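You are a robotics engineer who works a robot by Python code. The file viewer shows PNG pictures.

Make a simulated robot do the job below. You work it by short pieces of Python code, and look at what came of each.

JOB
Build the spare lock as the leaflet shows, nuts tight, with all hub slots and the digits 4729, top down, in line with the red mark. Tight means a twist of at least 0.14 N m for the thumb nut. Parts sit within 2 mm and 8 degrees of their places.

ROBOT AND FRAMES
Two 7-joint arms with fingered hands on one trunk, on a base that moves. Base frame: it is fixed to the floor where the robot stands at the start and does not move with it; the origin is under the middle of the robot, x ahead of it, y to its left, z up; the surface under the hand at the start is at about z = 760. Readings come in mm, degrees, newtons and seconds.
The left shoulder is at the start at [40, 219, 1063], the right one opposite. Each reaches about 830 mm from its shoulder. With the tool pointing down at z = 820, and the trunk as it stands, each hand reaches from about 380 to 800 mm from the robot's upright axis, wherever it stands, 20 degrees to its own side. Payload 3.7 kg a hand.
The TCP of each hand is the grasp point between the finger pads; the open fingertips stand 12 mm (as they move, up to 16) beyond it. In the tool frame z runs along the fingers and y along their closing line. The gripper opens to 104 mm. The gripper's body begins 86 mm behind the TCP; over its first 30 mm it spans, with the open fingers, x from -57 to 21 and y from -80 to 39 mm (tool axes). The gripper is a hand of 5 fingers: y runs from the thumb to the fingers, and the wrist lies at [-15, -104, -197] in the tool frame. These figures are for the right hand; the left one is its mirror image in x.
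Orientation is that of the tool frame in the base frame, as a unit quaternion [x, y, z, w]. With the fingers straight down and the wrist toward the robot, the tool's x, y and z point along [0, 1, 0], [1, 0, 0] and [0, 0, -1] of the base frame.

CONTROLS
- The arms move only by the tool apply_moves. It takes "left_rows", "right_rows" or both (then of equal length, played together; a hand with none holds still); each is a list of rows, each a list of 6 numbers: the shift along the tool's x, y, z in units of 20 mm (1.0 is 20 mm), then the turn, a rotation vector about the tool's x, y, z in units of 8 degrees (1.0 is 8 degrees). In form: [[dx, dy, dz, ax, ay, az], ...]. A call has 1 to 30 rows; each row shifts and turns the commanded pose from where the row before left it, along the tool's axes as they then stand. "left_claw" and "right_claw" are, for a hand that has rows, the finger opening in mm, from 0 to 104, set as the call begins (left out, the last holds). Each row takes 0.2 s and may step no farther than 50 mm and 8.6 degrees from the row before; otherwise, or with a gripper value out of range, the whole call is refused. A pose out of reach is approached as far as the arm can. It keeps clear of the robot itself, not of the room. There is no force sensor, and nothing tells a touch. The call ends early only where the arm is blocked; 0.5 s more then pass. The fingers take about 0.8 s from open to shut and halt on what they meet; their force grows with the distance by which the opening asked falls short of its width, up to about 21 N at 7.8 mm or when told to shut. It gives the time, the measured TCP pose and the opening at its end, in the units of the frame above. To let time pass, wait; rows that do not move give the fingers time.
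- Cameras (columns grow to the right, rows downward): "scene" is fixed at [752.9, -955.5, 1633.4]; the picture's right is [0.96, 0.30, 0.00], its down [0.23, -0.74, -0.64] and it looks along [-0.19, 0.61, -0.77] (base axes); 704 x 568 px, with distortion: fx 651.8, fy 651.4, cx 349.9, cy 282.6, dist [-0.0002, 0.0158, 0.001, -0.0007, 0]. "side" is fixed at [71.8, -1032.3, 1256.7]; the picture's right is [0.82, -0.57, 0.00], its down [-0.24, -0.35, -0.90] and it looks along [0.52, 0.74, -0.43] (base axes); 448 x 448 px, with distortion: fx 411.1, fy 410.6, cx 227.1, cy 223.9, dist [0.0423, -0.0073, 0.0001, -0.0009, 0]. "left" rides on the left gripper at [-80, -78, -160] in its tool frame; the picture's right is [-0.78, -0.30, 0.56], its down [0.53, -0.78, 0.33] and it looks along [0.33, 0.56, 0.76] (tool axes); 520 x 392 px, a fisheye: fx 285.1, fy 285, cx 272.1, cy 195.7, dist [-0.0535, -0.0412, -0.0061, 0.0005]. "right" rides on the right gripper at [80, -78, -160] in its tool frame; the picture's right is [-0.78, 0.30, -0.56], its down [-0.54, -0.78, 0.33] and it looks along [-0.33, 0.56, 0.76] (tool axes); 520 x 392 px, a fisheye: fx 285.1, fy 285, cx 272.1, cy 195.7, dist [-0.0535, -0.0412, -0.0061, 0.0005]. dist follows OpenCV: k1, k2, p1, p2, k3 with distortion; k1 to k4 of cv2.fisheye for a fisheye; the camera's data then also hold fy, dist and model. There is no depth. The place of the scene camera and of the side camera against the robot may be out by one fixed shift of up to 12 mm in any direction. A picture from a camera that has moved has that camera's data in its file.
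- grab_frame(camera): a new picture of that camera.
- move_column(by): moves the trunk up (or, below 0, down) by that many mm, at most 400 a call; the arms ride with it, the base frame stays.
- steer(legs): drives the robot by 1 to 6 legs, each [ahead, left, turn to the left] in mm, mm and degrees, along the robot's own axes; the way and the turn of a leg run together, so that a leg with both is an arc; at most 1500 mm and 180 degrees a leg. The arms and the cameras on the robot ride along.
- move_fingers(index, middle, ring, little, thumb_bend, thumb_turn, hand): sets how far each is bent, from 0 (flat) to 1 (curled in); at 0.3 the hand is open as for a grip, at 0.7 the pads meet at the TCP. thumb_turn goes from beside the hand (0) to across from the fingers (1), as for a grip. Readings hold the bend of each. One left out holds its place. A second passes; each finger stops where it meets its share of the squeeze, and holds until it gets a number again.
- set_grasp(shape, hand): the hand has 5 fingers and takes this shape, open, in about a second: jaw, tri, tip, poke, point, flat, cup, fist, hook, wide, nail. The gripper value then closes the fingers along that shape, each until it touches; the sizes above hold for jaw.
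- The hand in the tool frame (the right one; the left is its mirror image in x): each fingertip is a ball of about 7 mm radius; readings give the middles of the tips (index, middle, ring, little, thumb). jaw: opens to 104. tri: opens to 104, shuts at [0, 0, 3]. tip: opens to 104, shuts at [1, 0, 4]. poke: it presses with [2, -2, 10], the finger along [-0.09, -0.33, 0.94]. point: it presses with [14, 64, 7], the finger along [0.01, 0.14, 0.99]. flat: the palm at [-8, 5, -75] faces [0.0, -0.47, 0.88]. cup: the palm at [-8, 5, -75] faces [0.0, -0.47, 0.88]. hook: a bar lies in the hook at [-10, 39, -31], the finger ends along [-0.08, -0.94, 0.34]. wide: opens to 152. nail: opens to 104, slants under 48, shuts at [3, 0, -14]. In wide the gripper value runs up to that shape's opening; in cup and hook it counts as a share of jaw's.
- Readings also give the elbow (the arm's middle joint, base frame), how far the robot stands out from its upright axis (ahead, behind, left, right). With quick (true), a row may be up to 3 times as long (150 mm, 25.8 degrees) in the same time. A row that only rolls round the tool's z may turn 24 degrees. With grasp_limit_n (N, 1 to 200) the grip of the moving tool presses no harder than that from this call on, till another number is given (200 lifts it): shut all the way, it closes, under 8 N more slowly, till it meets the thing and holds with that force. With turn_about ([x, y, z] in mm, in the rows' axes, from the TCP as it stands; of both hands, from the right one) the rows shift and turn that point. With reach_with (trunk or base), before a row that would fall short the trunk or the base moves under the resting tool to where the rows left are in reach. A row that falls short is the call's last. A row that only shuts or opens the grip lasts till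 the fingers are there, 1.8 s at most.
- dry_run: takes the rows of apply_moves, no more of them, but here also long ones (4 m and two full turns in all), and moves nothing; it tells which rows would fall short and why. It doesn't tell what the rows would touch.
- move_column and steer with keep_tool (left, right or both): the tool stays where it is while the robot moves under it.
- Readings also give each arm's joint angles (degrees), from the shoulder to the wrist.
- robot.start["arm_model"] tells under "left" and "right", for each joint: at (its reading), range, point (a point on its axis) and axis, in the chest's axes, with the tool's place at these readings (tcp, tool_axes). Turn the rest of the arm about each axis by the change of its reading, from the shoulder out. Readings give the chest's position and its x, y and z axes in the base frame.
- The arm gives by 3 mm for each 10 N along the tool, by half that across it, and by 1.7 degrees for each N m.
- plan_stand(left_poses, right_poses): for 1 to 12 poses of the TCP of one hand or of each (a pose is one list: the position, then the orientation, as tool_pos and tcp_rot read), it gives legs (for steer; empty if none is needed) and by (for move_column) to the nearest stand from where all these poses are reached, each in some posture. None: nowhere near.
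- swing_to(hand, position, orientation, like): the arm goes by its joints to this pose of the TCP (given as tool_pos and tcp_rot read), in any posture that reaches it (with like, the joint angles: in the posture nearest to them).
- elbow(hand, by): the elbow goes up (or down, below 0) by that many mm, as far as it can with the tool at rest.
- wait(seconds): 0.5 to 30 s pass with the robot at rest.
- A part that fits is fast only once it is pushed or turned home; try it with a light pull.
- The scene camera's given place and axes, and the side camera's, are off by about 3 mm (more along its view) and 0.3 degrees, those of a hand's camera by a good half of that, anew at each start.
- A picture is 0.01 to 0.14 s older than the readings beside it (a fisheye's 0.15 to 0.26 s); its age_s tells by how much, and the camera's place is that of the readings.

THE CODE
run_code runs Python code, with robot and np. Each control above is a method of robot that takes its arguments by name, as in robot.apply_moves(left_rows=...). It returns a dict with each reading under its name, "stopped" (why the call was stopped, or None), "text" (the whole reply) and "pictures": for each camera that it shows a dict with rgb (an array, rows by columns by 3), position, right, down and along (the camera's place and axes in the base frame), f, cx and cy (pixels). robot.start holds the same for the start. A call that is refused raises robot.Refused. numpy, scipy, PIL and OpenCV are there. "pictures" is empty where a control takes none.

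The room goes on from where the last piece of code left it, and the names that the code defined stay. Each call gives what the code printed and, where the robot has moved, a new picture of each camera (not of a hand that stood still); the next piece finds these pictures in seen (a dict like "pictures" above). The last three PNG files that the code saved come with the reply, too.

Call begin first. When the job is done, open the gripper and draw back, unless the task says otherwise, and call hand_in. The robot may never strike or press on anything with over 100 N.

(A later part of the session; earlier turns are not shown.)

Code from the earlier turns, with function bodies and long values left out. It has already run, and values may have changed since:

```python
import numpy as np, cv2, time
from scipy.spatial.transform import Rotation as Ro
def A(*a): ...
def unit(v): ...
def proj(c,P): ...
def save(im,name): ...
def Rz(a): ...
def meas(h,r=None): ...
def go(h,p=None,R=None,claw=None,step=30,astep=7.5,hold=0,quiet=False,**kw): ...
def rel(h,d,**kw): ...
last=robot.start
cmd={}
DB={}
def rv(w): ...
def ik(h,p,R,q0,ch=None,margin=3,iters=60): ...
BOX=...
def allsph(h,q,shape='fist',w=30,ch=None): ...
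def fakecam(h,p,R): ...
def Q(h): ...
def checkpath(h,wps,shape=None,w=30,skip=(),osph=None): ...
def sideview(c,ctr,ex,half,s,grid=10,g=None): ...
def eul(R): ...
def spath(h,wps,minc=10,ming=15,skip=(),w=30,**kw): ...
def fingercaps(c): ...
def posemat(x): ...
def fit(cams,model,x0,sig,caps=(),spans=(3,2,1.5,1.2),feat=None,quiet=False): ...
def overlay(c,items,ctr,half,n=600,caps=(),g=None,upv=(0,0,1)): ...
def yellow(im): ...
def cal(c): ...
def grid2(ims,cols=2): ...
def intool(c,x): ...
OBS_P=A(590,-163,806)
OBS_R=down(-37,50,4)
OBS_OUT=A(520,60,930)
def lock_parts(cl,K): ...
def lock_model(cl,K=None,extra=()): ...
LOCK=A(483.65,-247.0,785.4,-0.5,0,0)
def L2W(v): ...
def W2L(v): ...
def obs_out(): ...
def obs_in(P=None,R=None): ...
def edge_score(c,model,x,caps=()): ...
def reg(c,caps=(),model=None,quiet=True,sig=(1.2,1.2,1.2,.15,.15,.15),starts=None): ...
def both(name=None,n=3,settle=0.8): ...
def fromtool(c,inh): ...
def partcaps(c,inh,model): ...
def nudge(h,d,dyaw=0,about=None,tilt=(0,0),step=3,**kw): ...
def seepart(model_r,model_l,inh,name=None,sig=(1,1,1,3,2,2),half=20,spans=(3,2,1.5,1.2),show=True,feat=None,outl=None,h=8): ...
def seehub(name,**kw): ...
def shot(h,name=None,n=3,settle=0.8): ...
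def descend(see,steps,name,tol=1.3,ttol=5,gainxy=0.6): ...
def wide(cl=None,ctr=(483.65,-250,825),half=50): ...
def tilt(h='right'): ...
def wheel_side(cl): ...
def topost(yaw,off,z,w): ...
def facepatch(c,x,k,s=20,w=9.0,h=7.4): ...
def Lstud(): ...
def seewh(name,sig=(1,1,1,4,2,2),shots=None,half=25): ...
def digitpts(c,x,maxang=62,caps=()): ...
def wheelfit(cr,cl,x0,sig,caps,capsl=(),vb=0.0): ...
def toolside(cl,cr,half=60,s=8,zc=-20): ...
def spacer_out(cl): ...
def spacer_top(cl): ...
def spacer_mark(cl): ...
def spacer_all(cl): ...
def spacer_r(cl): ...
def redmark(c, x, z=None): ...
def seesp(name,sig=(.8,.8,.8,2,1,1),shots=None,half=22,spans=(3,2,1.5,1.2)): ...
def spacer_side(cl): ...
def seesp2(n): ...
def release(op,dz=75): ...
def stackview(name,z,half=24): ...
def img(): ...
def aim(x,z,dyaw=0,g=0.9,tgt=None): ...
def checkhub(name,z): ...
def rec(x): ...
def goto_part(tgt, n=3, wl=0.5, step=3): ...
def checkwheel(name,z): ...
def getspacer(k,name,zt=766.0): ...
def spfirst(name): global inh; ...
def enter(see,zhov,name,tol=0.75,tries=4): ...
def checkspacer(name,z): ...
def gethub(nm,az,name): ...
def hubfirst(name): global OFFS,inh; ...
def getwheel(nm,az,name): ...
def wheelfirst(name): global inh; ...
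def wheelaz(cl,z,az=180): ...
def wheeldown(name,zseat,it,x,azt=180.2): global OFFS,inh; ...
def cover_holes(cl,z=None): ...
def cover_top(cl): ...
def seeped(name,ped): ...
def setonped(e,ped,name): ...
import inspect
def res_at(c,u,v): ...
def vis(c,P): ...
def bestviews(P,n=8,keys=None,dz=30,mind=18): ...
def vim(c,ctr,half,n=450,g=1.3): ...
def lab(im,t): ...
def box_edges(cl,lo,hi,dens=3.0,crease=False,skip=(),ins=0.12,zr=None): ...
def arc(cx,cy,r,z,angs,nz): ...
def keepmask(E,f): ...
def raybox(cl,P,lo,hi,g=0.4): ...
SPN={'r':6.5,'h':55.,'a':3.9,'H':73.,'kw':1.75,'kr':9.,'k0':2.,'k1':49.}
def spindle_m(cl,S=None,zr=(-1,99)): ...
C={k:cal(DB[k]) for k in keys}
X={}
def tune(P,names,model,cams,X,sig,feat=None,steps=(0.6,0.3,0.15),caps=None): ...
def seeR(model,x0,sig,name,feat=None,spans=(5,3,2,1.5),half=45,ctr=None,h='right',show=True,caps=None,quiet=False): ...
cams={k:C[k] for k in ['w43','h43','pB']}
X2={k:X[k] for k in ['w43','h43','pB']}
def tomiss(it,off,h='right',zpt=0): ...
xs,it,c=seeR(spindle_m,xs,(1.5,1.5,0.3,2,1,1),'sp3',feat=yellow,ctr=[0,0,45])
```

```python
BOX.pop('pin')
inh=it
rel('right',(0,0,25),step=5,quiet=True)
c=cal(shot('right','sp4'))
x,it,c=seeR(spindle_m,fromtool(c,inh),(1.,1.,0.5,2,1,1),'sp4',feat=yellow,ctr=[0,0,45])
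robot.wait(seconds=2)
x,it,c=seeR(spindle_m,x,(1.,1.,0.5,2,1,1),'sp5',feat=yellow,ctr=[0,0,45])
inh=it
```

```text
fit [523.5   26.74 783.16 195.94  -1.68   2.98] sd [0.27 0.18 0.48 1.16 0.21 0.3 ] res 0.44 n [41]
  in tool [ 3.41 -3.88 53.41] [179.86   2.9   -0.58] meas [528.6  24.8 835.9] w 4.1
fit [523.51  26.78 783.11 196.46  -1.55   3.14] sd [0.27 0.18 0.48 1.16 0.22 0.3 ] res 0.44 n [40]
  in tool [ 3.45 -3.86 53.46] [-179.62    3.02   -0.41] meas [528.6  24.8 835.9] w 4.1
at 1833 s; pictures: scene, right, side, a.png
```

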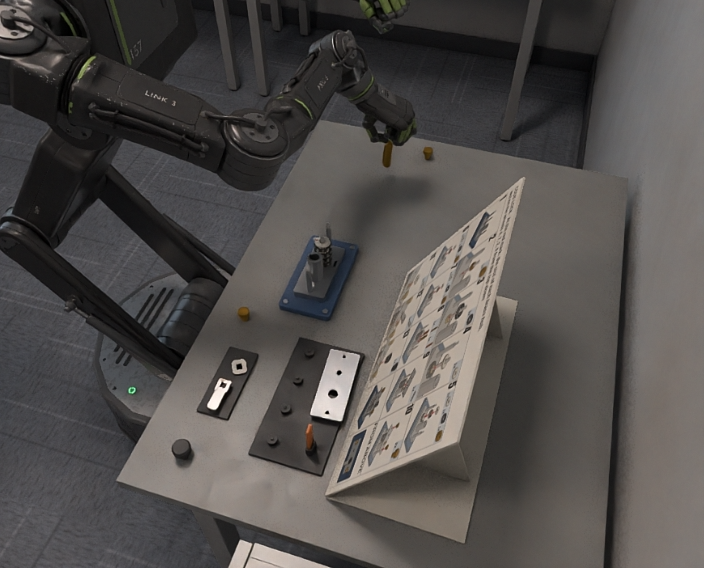

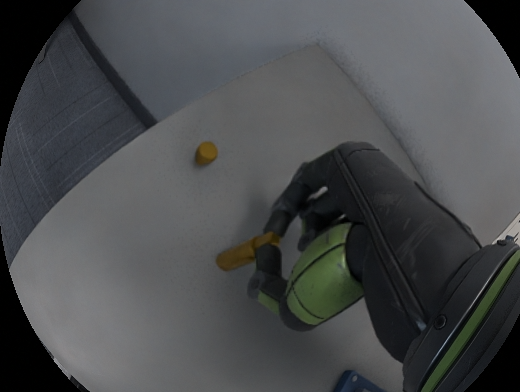

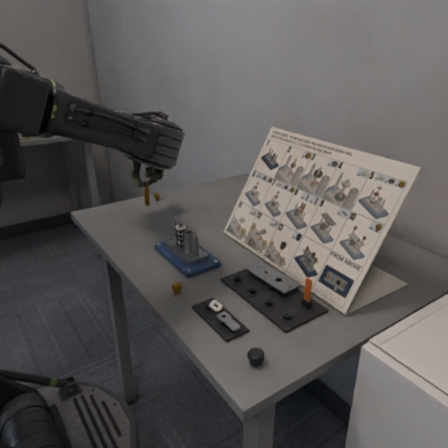

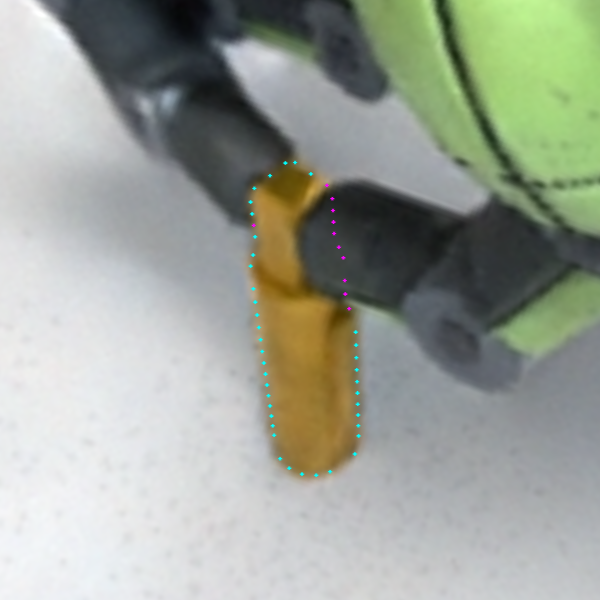

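```python
def relpose(c,x):
    p,R=c['tool'];px,Rx=posemat(x); return R.T@(px-p),R.T@Rx
def toolfor(rp,xt):
    pt,Rt=posemat(A(xt,)); R=Rt@rp[1].T; return pt-R@rp[0],R
def pose6(p,R):
    z=R[:,2]; ax=np.cross([0,0,1.],z); n=np.linalg.norm(ax)
    v=ax/n*np.degrees(np.arcsin(min(1,n))) if n>1e-9 else np.zeros(3)
    Ry=rv(A([v[0],v[1],0])).T@R
    return A([*p,np.degrees(np.arctan2(Ry[1,0],Ry[0,0]))%360,v[0],v[1]])
def frompose(c,rp):
    p,R=c['tool']; return pose6(p+R@rp[0],R@rp[1])
print(x,pose6(*posemat(x)))
RP=relpose(c,x)
BAR=L2W([0,-38,0])[:2]; print(BAR)
pt,Rt=toolfor(RP,[*BAR,850,179.5,0,0]); print(pt,eul(Rt))
p0,R0=cmd['right']
ok=spath('right',[(A([p0[0],p0[1],930]),R0),(A([pt[0],pt[1],930]),Rt),(pt,Rt)],w=8,step=16,skip=('table',))
obs_in()
cr,cl=both('sp6')
```

```text
[523.51  26.78 783.11 196.46  -1.55   3.14] [523.51  26.78 783.11 196.46  -1.55   3.14]
[ 483.32 -285.  ]
[ 484.3  -288.85  903.56] [-0.88  3.02  0.41]
clear 65 lock, gap 119; every row is in reach
right at [ 483.  -288.8  906. ] err [-1.3   0.05  2.44] [-0.22  0.27 -0.27] w 4.0 t 1839.4
at 1845 s; pictures: scene, right, left, side
```

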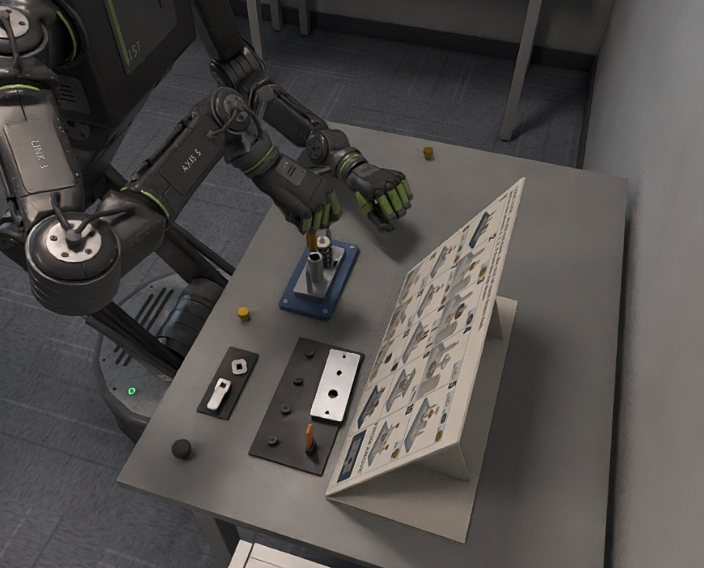

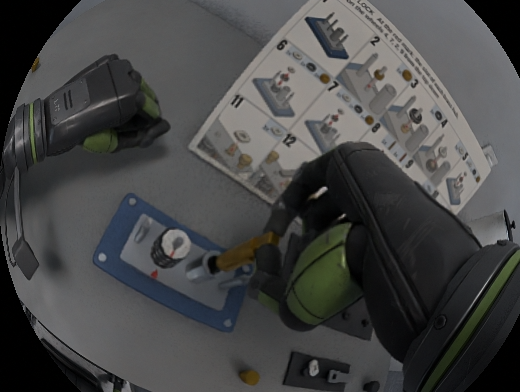

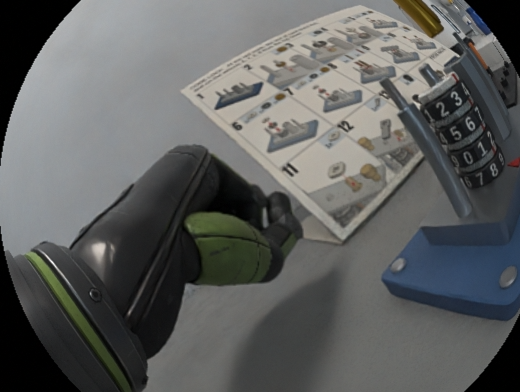

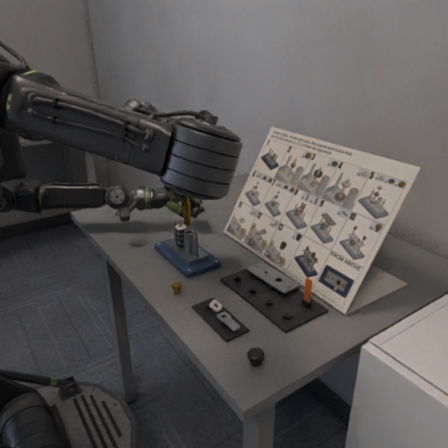

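```python
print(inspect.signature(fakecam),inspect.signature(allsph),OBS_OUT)
def obspose(dyaw,dz,dpitch=0,dxy=(0,0)):
    c0=fakecam('left',A(OBS_P),OBS_R); cp=c0['position']
    tgt=A([483.5,-270,cp[2]]); ax=unit(np.cross([0,0,1.],tgt-cp))
    D=Rz(dyaw)@rv(-ax*dpitch)
    return cp+D@(A(OBS_P)-cp)+[dxy[0],dxy[1],dz],D@OBS_R
pts=A([[483.3,-285,835],[483.3,-285,885],[483,-317,872],[483.9,-217,872],[483.6,-247,785],[504.7,-247,785]])
for a in [(0,0,0),(0,20,0),(-8,15,0),(-8,15,6),(-12,10,8,(-10,10)),(-10,10,10,(-15,5))]:
    P,R=obspose(*a); fc=fakecam('left',P,R)
    q,ok_=ik('left',P,R,Q('left'))[:2]
    S=allsph('left',q,'fist',30) if False else None
    print(a,P,fc['position'],np.round(proj(fc,pts)).astype(int).tolist(),ok_)
    print('   ',checkpath('left',[(P,R)]))
```

```text
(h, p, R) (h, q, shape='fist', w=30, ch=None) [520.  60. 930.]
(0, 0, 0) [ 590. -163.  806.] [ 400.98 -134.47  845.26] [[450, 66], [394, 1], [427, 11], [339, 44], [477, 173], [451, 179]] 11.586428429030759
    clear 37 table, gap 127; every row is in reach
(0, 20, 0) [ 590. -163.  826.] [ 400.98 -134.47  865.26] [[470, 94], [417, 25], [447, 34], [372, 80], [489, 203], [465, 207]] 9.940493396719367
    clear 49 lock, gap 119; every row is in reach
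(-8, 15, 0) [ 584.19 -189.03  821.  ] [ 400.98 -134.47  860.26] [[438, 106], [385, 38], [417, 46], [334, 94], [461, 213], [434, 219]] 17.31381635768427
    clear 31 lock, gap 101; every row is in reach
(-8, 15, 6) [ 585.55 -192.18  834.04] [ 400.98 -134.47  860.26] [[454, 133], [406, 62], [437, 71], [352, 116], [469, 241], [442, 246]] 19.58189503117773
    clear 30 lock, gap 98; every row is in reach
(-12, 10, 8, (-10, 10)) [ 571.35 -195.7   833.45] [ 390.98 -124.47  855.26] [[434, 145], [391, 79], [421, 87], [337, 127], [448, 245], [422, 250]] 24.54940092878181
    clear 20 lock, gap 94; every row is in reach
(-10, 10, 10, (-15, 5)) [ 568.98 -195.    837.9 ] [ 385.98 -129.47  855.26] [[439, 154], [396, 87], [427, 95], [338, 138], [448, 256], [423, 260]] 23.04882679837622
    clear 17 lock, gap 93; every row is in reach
at 1845 s; pictures: scene, side
```

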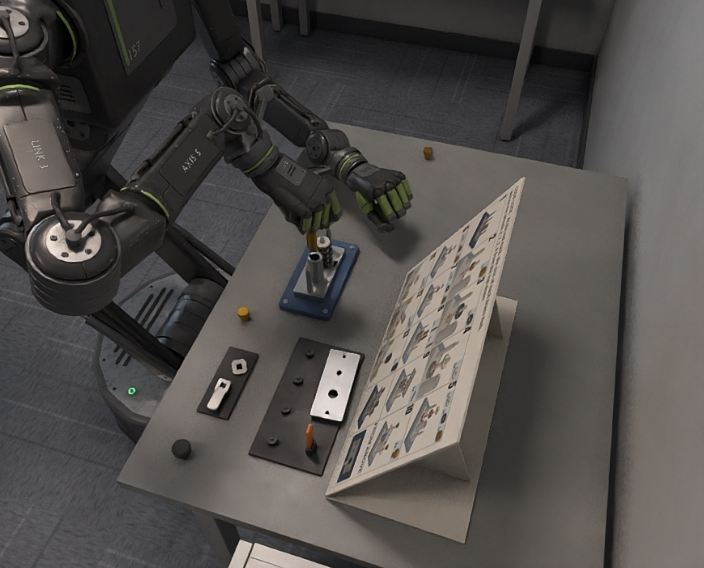

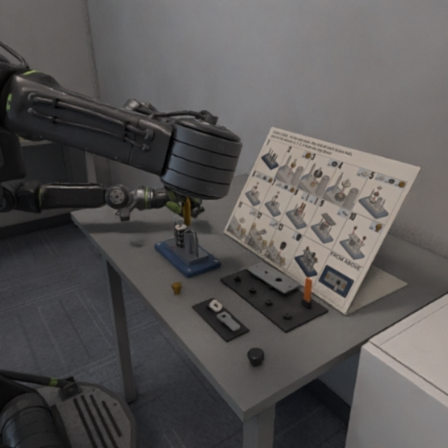

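```python
OBS0=(A(OBS_P).copy(),OBS_R.copy())
OBS_P,OBS_R=obspose(-8,15,6)
spath('left',[(OBS_P,OBS_R)],step=10)
def caps_of(x,L):
    p,R=posemat(x); return [(p+R@A(a),p+R@A(b),r) for a,b,r in L]
SPCAP=[([0,0,5],[0,0,66],7.5),([6,0,8],[6,0,48],5)]
LM=[lock_model]
def see2(model,name,sig=(1,1,0.7,2,1,1),pc=None,ref=None,feat=None,half=30,ctr=(0,0,15),spans=(4,3,2,1.5),model_l=None,x0=None,shots=None,upd=0.5,n=600,capsl=(),capsr=()):
    global RP
    cr,cl=both(name) if shots is None else shots
    pcs=caps_of(frompose(cr,RP),pc) if pc else []
    fc=fingercaps(cr)
    cr=reg(cr,caps=fc+pcs,model=LM[0]); rx=reg.x[:3]-LOCK[:3]
    cl=reg(cl,caps=fc+pcs,model=LM[0]); lx=reg.x[:3]-LOCK[:3]
    cr['caps']=list(capsr); cl['caps']=list(capsl)
    xx=frompose(cr,RP) if x0 is None else x0
    m=[model,model_l or model]
    x=fit([cr,cl],m,xx,A(sig)*1.5,caps=fc,spans=spans,feat=feat,quiet=True)
    x=fit([cr,cl],m,x,sig,caps=fc,spans=(1.5,1.2),feat=feat,quiet=True)
    rp=relpose(cr,x); it=intool(cr,x)
    rf=A([0,0]) if ref is None else A(ref)
    print('regR',rx,'regL',lx,'meas',meas('right')[0],'cmd',cmd['right'][0],'w',last['right_width'])
    print('  part',np.r_[x[:2]-rf,x[2]],'az %.1f'%(x[3]%360),'tilt',x[4:],'res %.2f'%fit.res,'| tool',it[0],it[1])
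    if upd: RP=(RP[0]*(1-upd)+rp[0]*upd, RP[1]@rv(upd*np.degrees(Ro.from_matrix(RP[1].T@rp[1]).as_rotvec())))
    p,Rm=posemat(x); ct=p+Rm@A(ctr)
    ims=[overlay(cl,[(m[1],x),(LM[0],LOCK,(255,255,0))],ct,half,n,caps=fc),overlay(cr,[(m[0],x),(LM[0],LOCK,(255,255,0))],ct,half,n,caps=fc),overlay(cl,[],ct,half,n)]
    save(np.hstack(ims),'a.png'); see2.c=(cr,cl); see2.ims=ims
    return x
x=see2(spindle_m,'sp7',pc=SPCAP,ref=BAR,feat=yellow,half=42,ctr=(0,0,12),sig=(1.5,1.5,1.5,2,1,1),spans=(6,4,3,2))
```

```text
clear 30 lock, gap 98; every row is in reach
left at [ 590.7 -191.5  832.5] err [ 5.15  0.68 -1.54] [-0.07  0.03  0.24] w 95.9 t 1846.7
Traceback (most recent call last):
  File "code229", line 29, in <module>
    x=see2(spindle_m,'sp7',pc=SPCAP,ref=BAR,feat=yellow,half=42,ctr=(0,0,12),sig=(1.5,1.5,1.5,2,1,1),spans=(6,4,3,2))
  File "code229", line 18, in see2
    x=fit([cr,cl],m,xx,A(sig)*1.5,caps=fc,spans=spans,feat=feat,quiet=True)
TypeError: 'list' object is not callable
at 1848 s; pictures: scene, left, side
```

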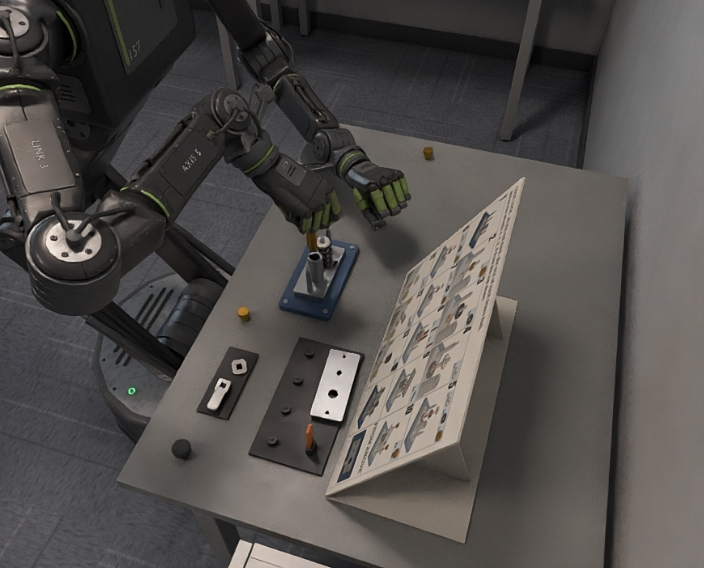

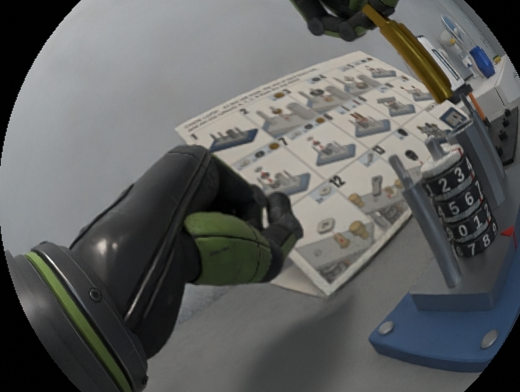

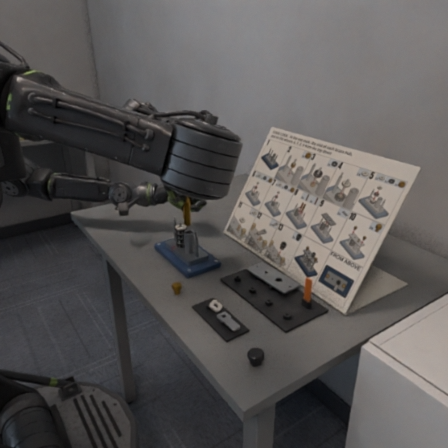

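```python
def see2(model,name,sig=(1,1,0.7,2,1,1),pc=None,ref=None,feat=None,half=30,ctr=(0,0,15),spans=(4,3,2,1.5),model_l=None,x0=None,shots=None,upd=0.5,n=600,capsl=(),capsr=(),extra=None):
    global RP
    cr,cl=both(name) if shots is None else shots
    pcs=caps_of(frompose(cr,RP),pc) if pc else []
    fc=fingercaps(cr)
    cr=reg(cr,caps=fc+pcs,model=LM[0]); rx=reg.x[:3]-LOCK[:3]
    cl=reg(cl,caps=fc+pcs,model=LM[0]); lx=reg.x[:3]-LOCK[:3]
    cr['caps']=list(capsr); cl['caps']=list(capsl)
    xx=frompose(cr,RP) if x0 is None else x0
    ml=model_l or model
    def m(cp):
        p,Rm=posemat(xx); w=p+Rm@cp
        return model(cp) if np.linalg.norm(w-cr['position'])<np.linalg.norm(w-cl['position']) else ml(cp)
    x=fit([cr,cl],m,xx,A(sig)*1.5,caps=fc,spans=spans,feat=feat,quiet=True)
    x=fit([cr,cl],m,x,sig,caps=fc,spans=(1.5,1.2),feat=feat,quiet=True)
    rp=relpose(cr,x); it=intool(cr,x)
    rf=A([0,0]) if ref is None else A(ref)
    print('regR',rx,'regL',lx,'meas',meas('right')[0],'cmd',cmd['right'][0],'w',last['right_width'])
    print('  part',np.r_[x[:2]-rf,x[2]],'az %.1f'%(x[3]%360),'tilt',x[4:],'res %.2f'%fit.res,'| tool',it[0],it[1])
    if upd: RP=(RP[0]*(1-upd)+rp[0]*upd, RP[1]@rv(upd*np.degrees(Ro.from_matrix(RP[1].T@rp[1]).as_rotvec())))
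    p,Rm=posemat(x); ct=p+Rm@A(ctr)
    ims=[overlay(cl,[(ml,x),(LM[0],LOCK,(255,255,0))],ct,half,n,caps=fc),overlay(cr,[(model,x),(LM[0],LOCK,(255,255,0))],ct,half,n,caps=fc),overlay(cl,[],ct,half,n)]
    save(np.hstack(ims),'a.png'); see2.c=(cr,cl); see2.ims=ims
    return x
def stored(n): return (cal(DB[n+'r']),cal(DB[n+'l']))
print(rv(A([0,0,90.])))
x=see2(spindle_m,'sp7',pc=SPCAP,ref=BAR,feat=yellow,half=50,ctr=(0,0,22),sig=(1.5,1.5,1.5,2,1,1),spans=(6,4,3,2),shots=stored('sp7'),upd=0)
```

```text
[[ 0. -1.  0.]
 [ 1.  0.  0.]
 [ 0.  0.  1.]]
regR [-1.08 -0.51  0.91] regL [-1.23  1.16 -0.56] meas [ 482.7 -291.2  905.1] cmd [ 484.3  -288.85  903.56] w 4.0
  part [ -2.38   0.67 851.75] az 176.6 tilt [1.06 1.9 ] res 0.65 | tool [ 4.83 -6.27 52.36] [177.53   4.77   0.8 ]
at 1848 s; pictures: a.png
```

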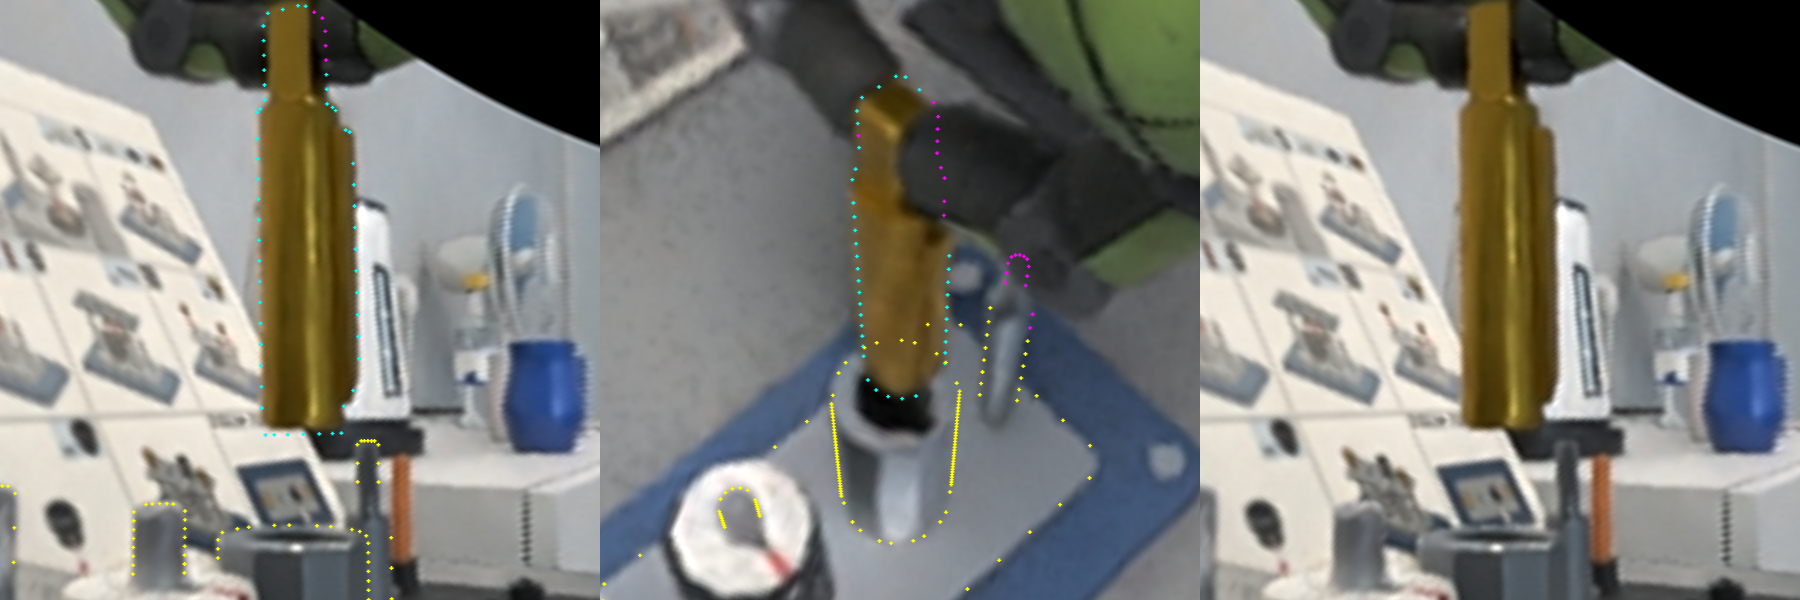

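```python
cr,cl=see2.c
d=unit(A([*(x[:2]-cl['position'][:2]),0])); ex_=A([d[1],-d[0],0])
print(ex_)
im1=sideview(cl,A([x[0],x[1],870]),ex_,22,20,grid=5)
im2=sideview(cl,A([x[0],x[1],907]),ex_,22,20,grid=5)
save(np.hstack([im1,im2]),'a.png')
```

```text
[-0.9  -0.44  0.  ]
at 1848 s; pictures: a.png
```

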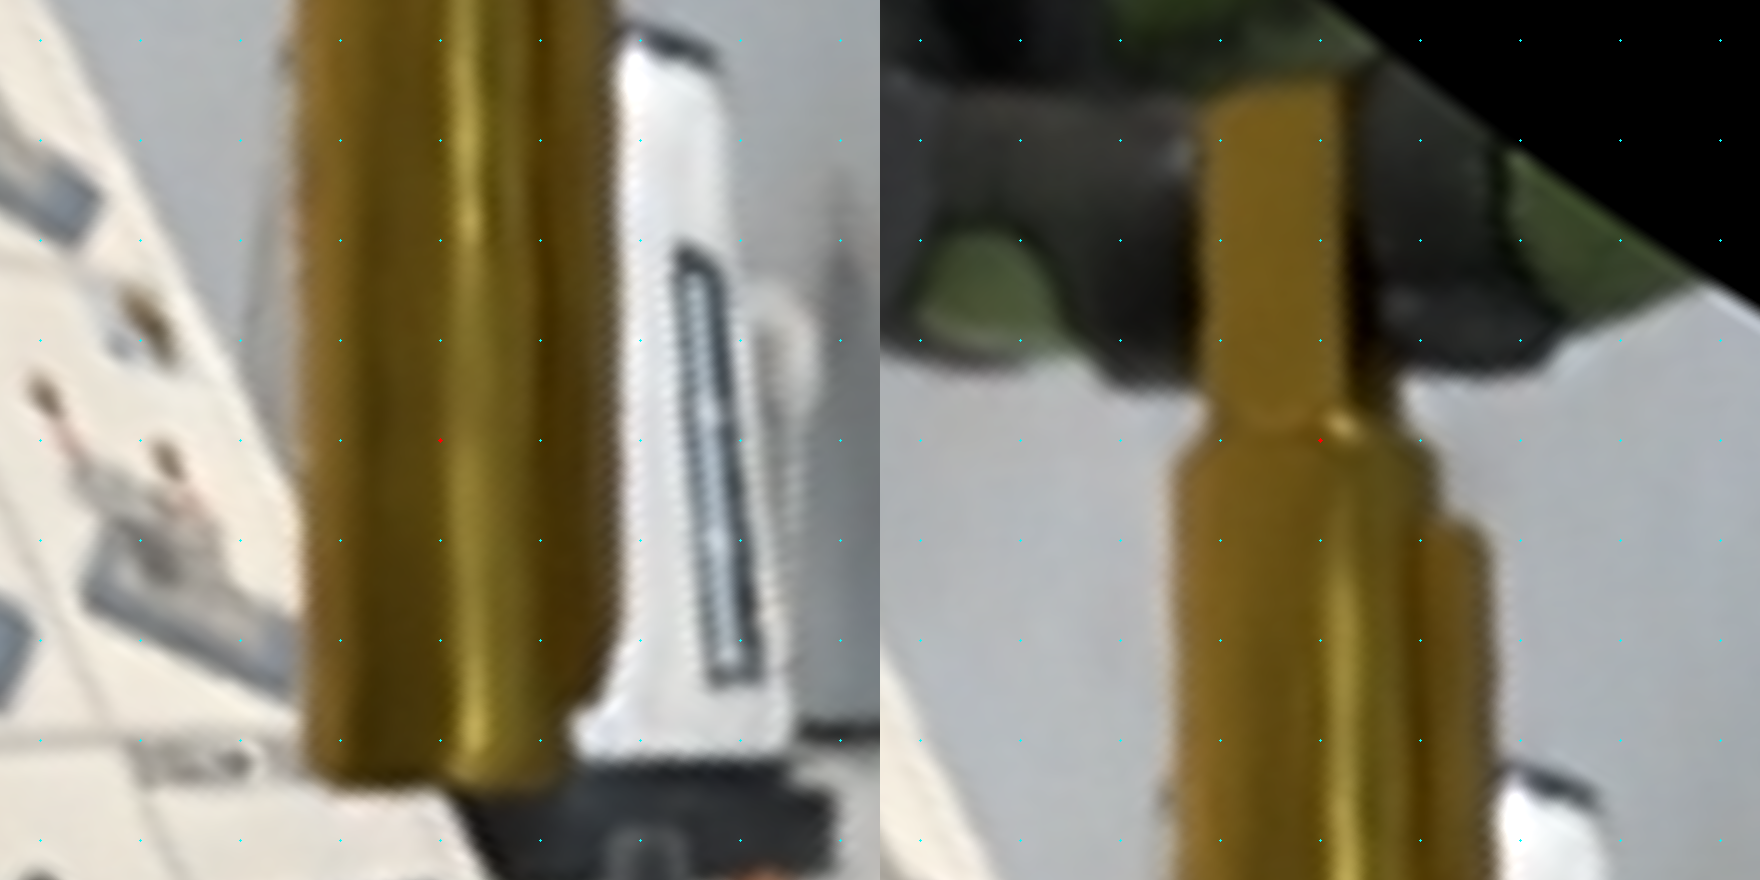

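```python
SPN.update(r=6.8,h=54.,H=71.2,k0=7.,k1=50.,kr=9.5)
x=see2(spindle_m,'sp7',pc=SPCAP,ref=BAR,feat=yellow,half=50,ctr=(0,0,22),sig=(1.5,1.5,1.5,2,1,1),spans=(3,2,1.5),shots=stored('sp7'),upd=1,x0=x+[0,0,0.8,2,0,0])
def fixpose(x,xt,h='right',gain=(1,1,1),step=3,rot=1.0,**kw):
    px,Rx=posemat(x); pt,Rt=posemat(A(xt))
    D=rv(rot*np.degrees(Ro.from_matrix(Rt@Rx.T).as_rotvec()))
    p,R=cmd[h]
    go(h,px+(pt-px)*gain+D@(p-px),D@R,step=step,astep=2,quiet=True,**kw)
fixpose(x,[*BAR,841,179.5,0,0])
x=see2(spindle_m,'sp8',pc=SPCAP,ref=BAR,feat=yellow,half=50,ctr=(0,0,22),sig=(1,1,1,2,1,1))
```

```text
regR [-1.08 -0.51  0.91] regL [-1.23  1.16 -0.56] meas [ 482.7 -291.2  905.1] cmd [ 484.3  -288.85  903.56] w 4.0
  part [ -2.96   0.95 852.9 ] az 176.7 tilt [0.52 1.8 ] res 0.65 | tool [ 5.1  -6.79 51.19] [177.7    4.66   0.26]
regR [-1.32  0.33  0.03] regL [-1.22  1.09 -0.64] meas [ 484.5 -287.5  892.7] cmd [ 485.86 -289.22  891.81] w 4.0
  part [ -0.31   1.85 841.17] az 180.3 tilt [-0.69 -0.04] res 0.69 | tool [ 4.1  -5.99 51.58] [178.78   4.44  -0.54]
at 1851 s; pictures: scene, right, side, a.png
```

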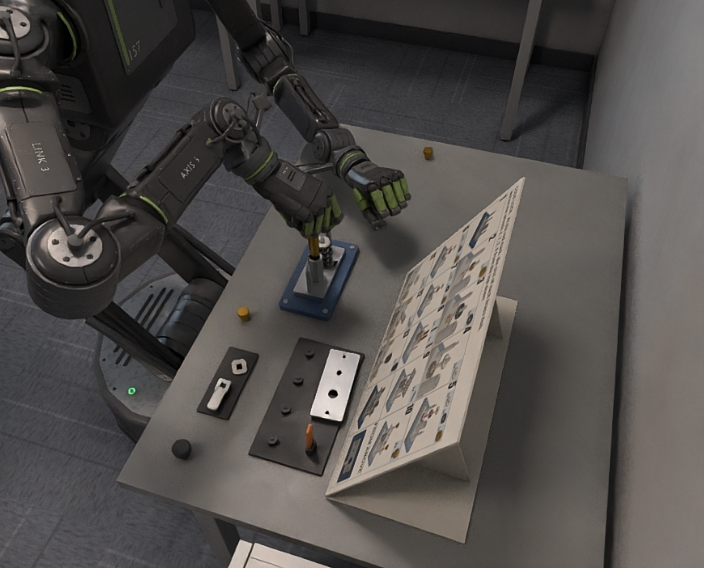

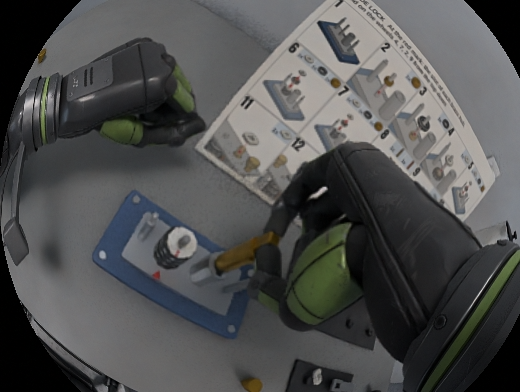

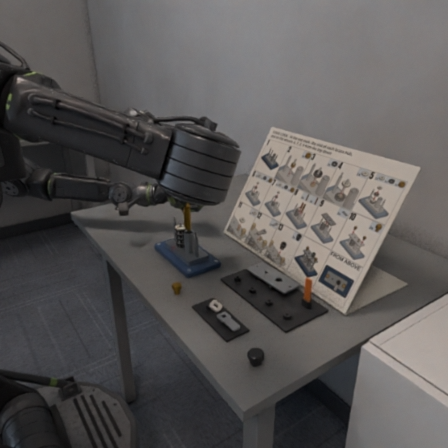

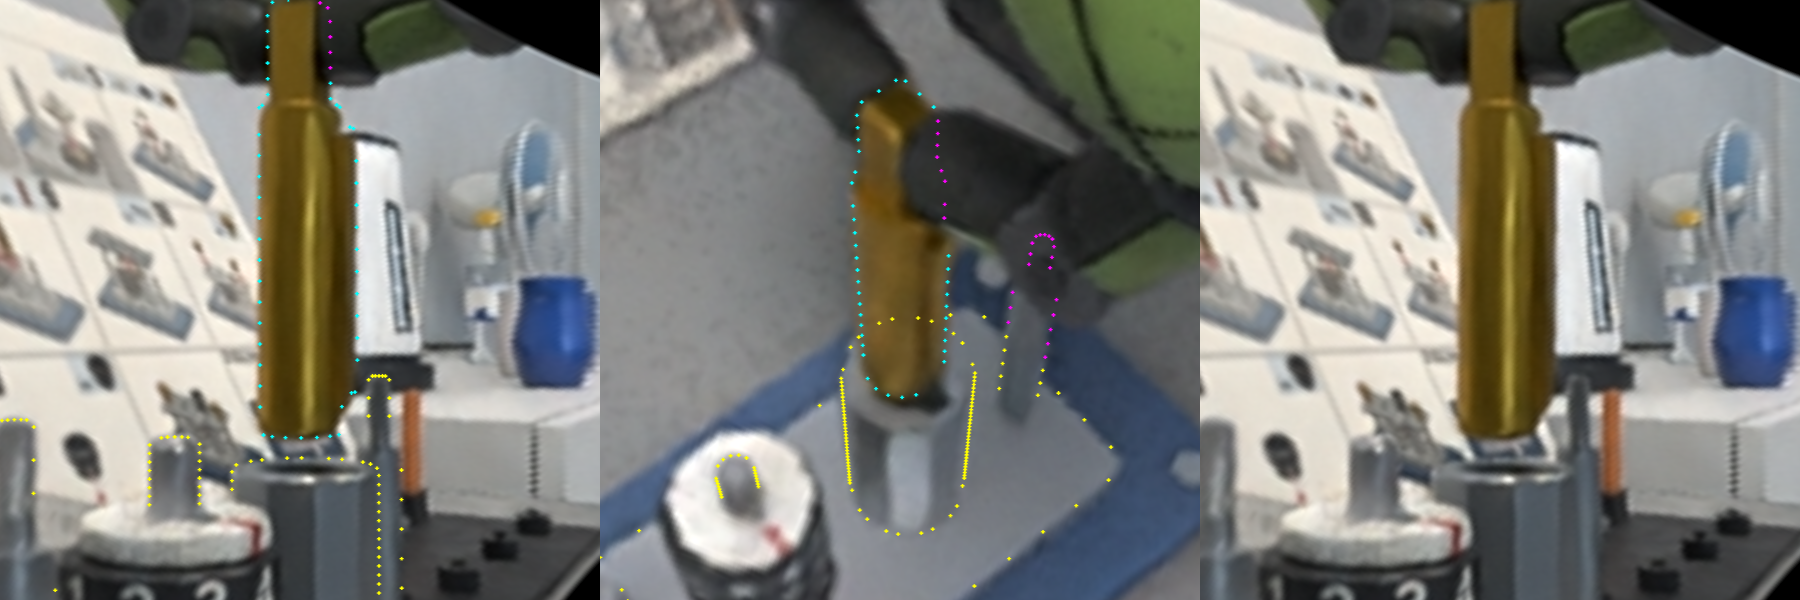

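```python
def bore_m(cl,r=7.25):
    a=np.arange(30,331,15)+180
    P,T,N=arc(0,-38,r,49.7,a,0)
    return [(P,T,-N)]
ims=[]
for k in ['v5r','w4gr','h4hr']:
    c=cal(DB[k]); c=reg(c,caps=fingercaps(c))
    ims.append(overlay(c,[(bore_m,LOCK)],A([*BAR,835]),20,600))
cr,cl=see2.c
ims.append(overlay(cl,[(bore_m,LOCK,(255,0,0)),(lock_model,LOCK,(255,255,0)),(spindle_m,x)],A([*BAR,838]),20,600))
ims.append(overlay(cr,[(bore_m,LOCK,(255,0,0)),(lock_model,LOCK,(255,255,0)),(spindle_m,x)],A([*BAR,838]),20,600))
c=reg(cal(DB['sp7r']),caps=caps_of(x+[0,0,12,0,0,0],SPCAP))
ims.append(overlay(c,[(bore_m,LOCK,(255,0,0)),(lock_model,LOCK,(255,255,0))],A([*BAR,838]),20,600))
save(grid2(ims,3),'a.png')
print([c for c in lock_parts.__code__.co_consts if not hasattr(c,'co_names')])
```

```text
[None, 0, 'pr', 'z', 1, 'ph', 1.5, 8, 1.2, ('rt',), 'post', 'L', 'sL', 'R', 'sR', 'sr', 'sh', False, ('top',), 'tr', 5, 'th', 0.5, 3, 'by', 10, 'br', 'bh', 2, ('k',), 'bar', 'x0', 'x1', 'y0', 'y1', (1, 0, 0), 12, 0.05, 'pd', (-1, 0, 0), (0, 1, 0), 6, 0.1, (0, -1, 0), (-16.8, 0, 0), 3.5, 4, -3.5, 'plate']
at 1851 s; pictures: a.png
```

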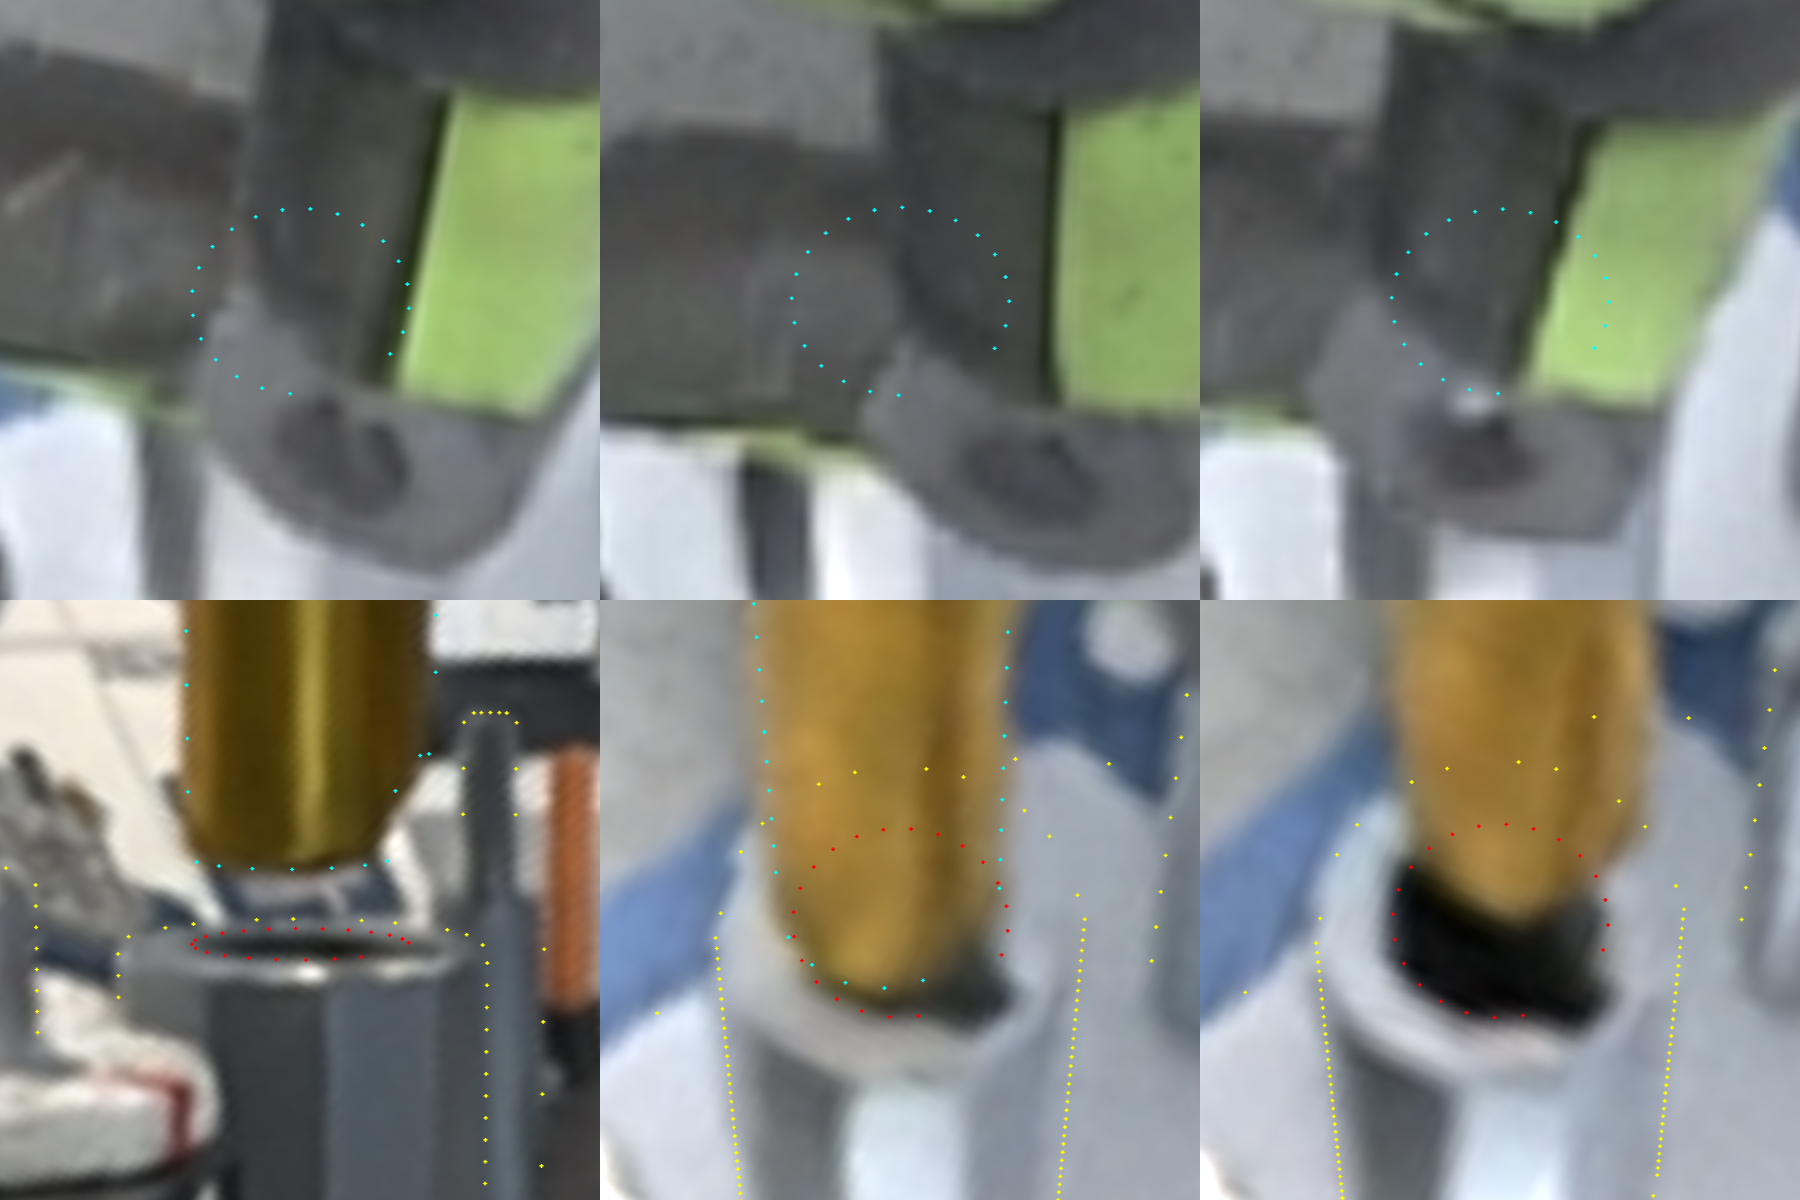

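```python
_sm=spindle_m
def spindle_m2(cl,zr=(-1,99)):
    E=keepmask(_sm(cl),lambda P:P[:,2]>1.5)
    a0=np.degrees(np.arctan2(cl[1],cl[0]))
    if cl[2]>0: E.append(arc(0,0,5.9,0,a0+np.linspace(-55,55,9),-1))
    else: E.append(arc(0,0,5.9,0,a0+180+np.linspace(-55,55,9),-1))
    return keepmask(E,lambda P:(P[:,2]>=zr[0])&(P[:,2]<=zr[1]))
x=see2(spindle_m2,'sp8',pc=SPCAP,ref=BAR,feat=yellow,half=50,ctr=(0,0,22),shots=stored('sp8'),x0=x,spans=(2,1.5))
fixpose(x,[*BAR,837.6,179.5,0,0],rot=0.6)
x=see2(spindle_m2,'sp9',pc=SPCAP,ref=BAR,feat=yellow,half=22,ctr=(0,0,5),sig=(1,1,1,2,1,1))
```

```text
regR [-1.32  0.33  0.03] regL [-1.24  1.1  -0.63] meas [ 484.5 -287.5  892.7] cmd [ 485.86 -289.22  891.81] w 4.0
  part [ -1.     2.68 841.06] az 181.6 tilt [0.07 0.6 ] res 0.65 | tool [ 4.94 -6.67 51.63] [-179.94    5.05    0.24]
regR [-1.02 -0.61  0.27] regL [-1.16  1.05 -0.68] meas [ 485.1 -290.7  890.5] cmd [ 486.4  -291.93  888.37] w 4.0
  part [ -0.36   0.18 838.22] az 178.6 tilt [0.54 0.68] res 0.60 | tool [ 5.74 -7.53 51.47] [177.92   5.56   1.03]
at 1853 s; pictures: scene, right, side, a.png
```

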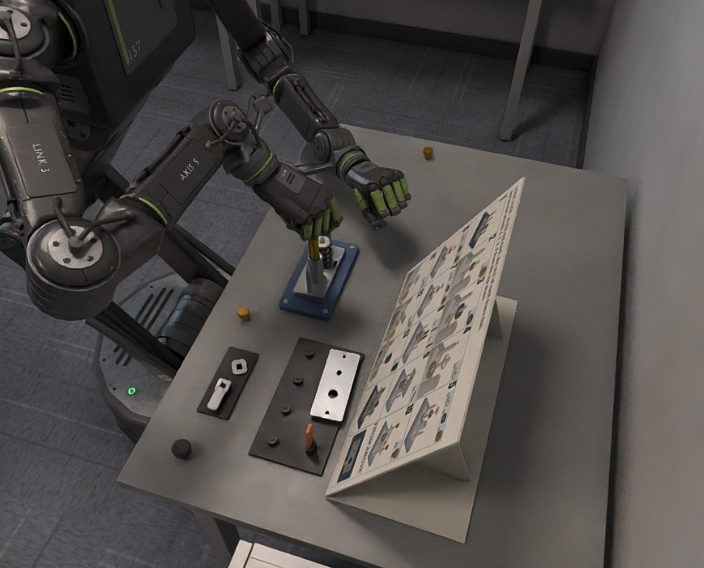

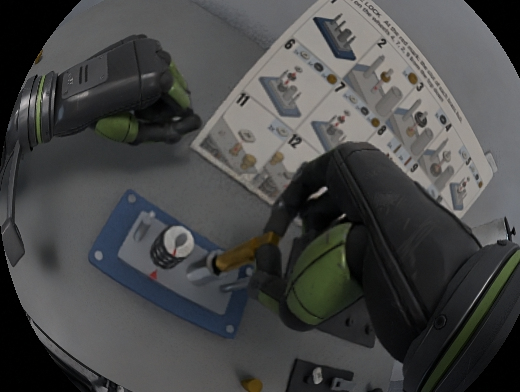

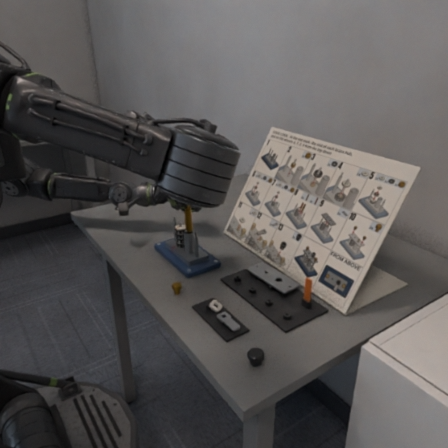

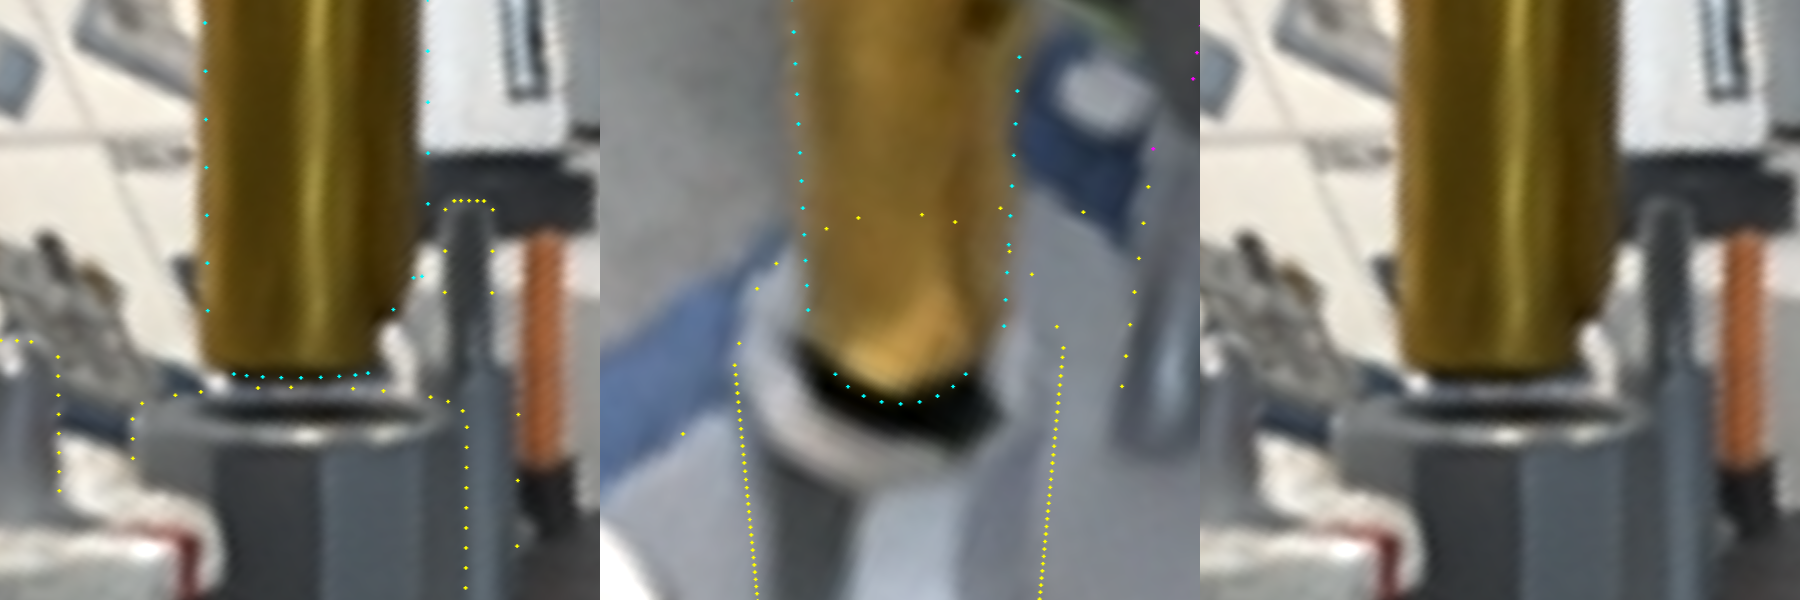

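```python
nudge('right',[-0.2,0.1,-6],step=1.2)
x=see2(spindle_m2,'sp10',pc=SPCAP,ref=BAR,feat=yellow,half=45,ctr=(0,0,25),sig=(1,1,1,2,1,1),upd=0,model_l=lambda c:spindle_m2(c,(6,99)))
```

```text
regR [-0.4   0.46  0.77] regL [-1.16  1.1  -0.63] meas [ 485.8 -288.6  887. ] cmd [ 486.2  -291.83  882.37] w 4.7
  part [  0.66  -2.27 833.52] az 173.2 tilt [-1.98  0.29] res 0.56 | tool [ 2.76 -6.75 52.06] [172.68   5.32  -1.61]
at 1856 s; pictures: scene, right, side, a.png
```

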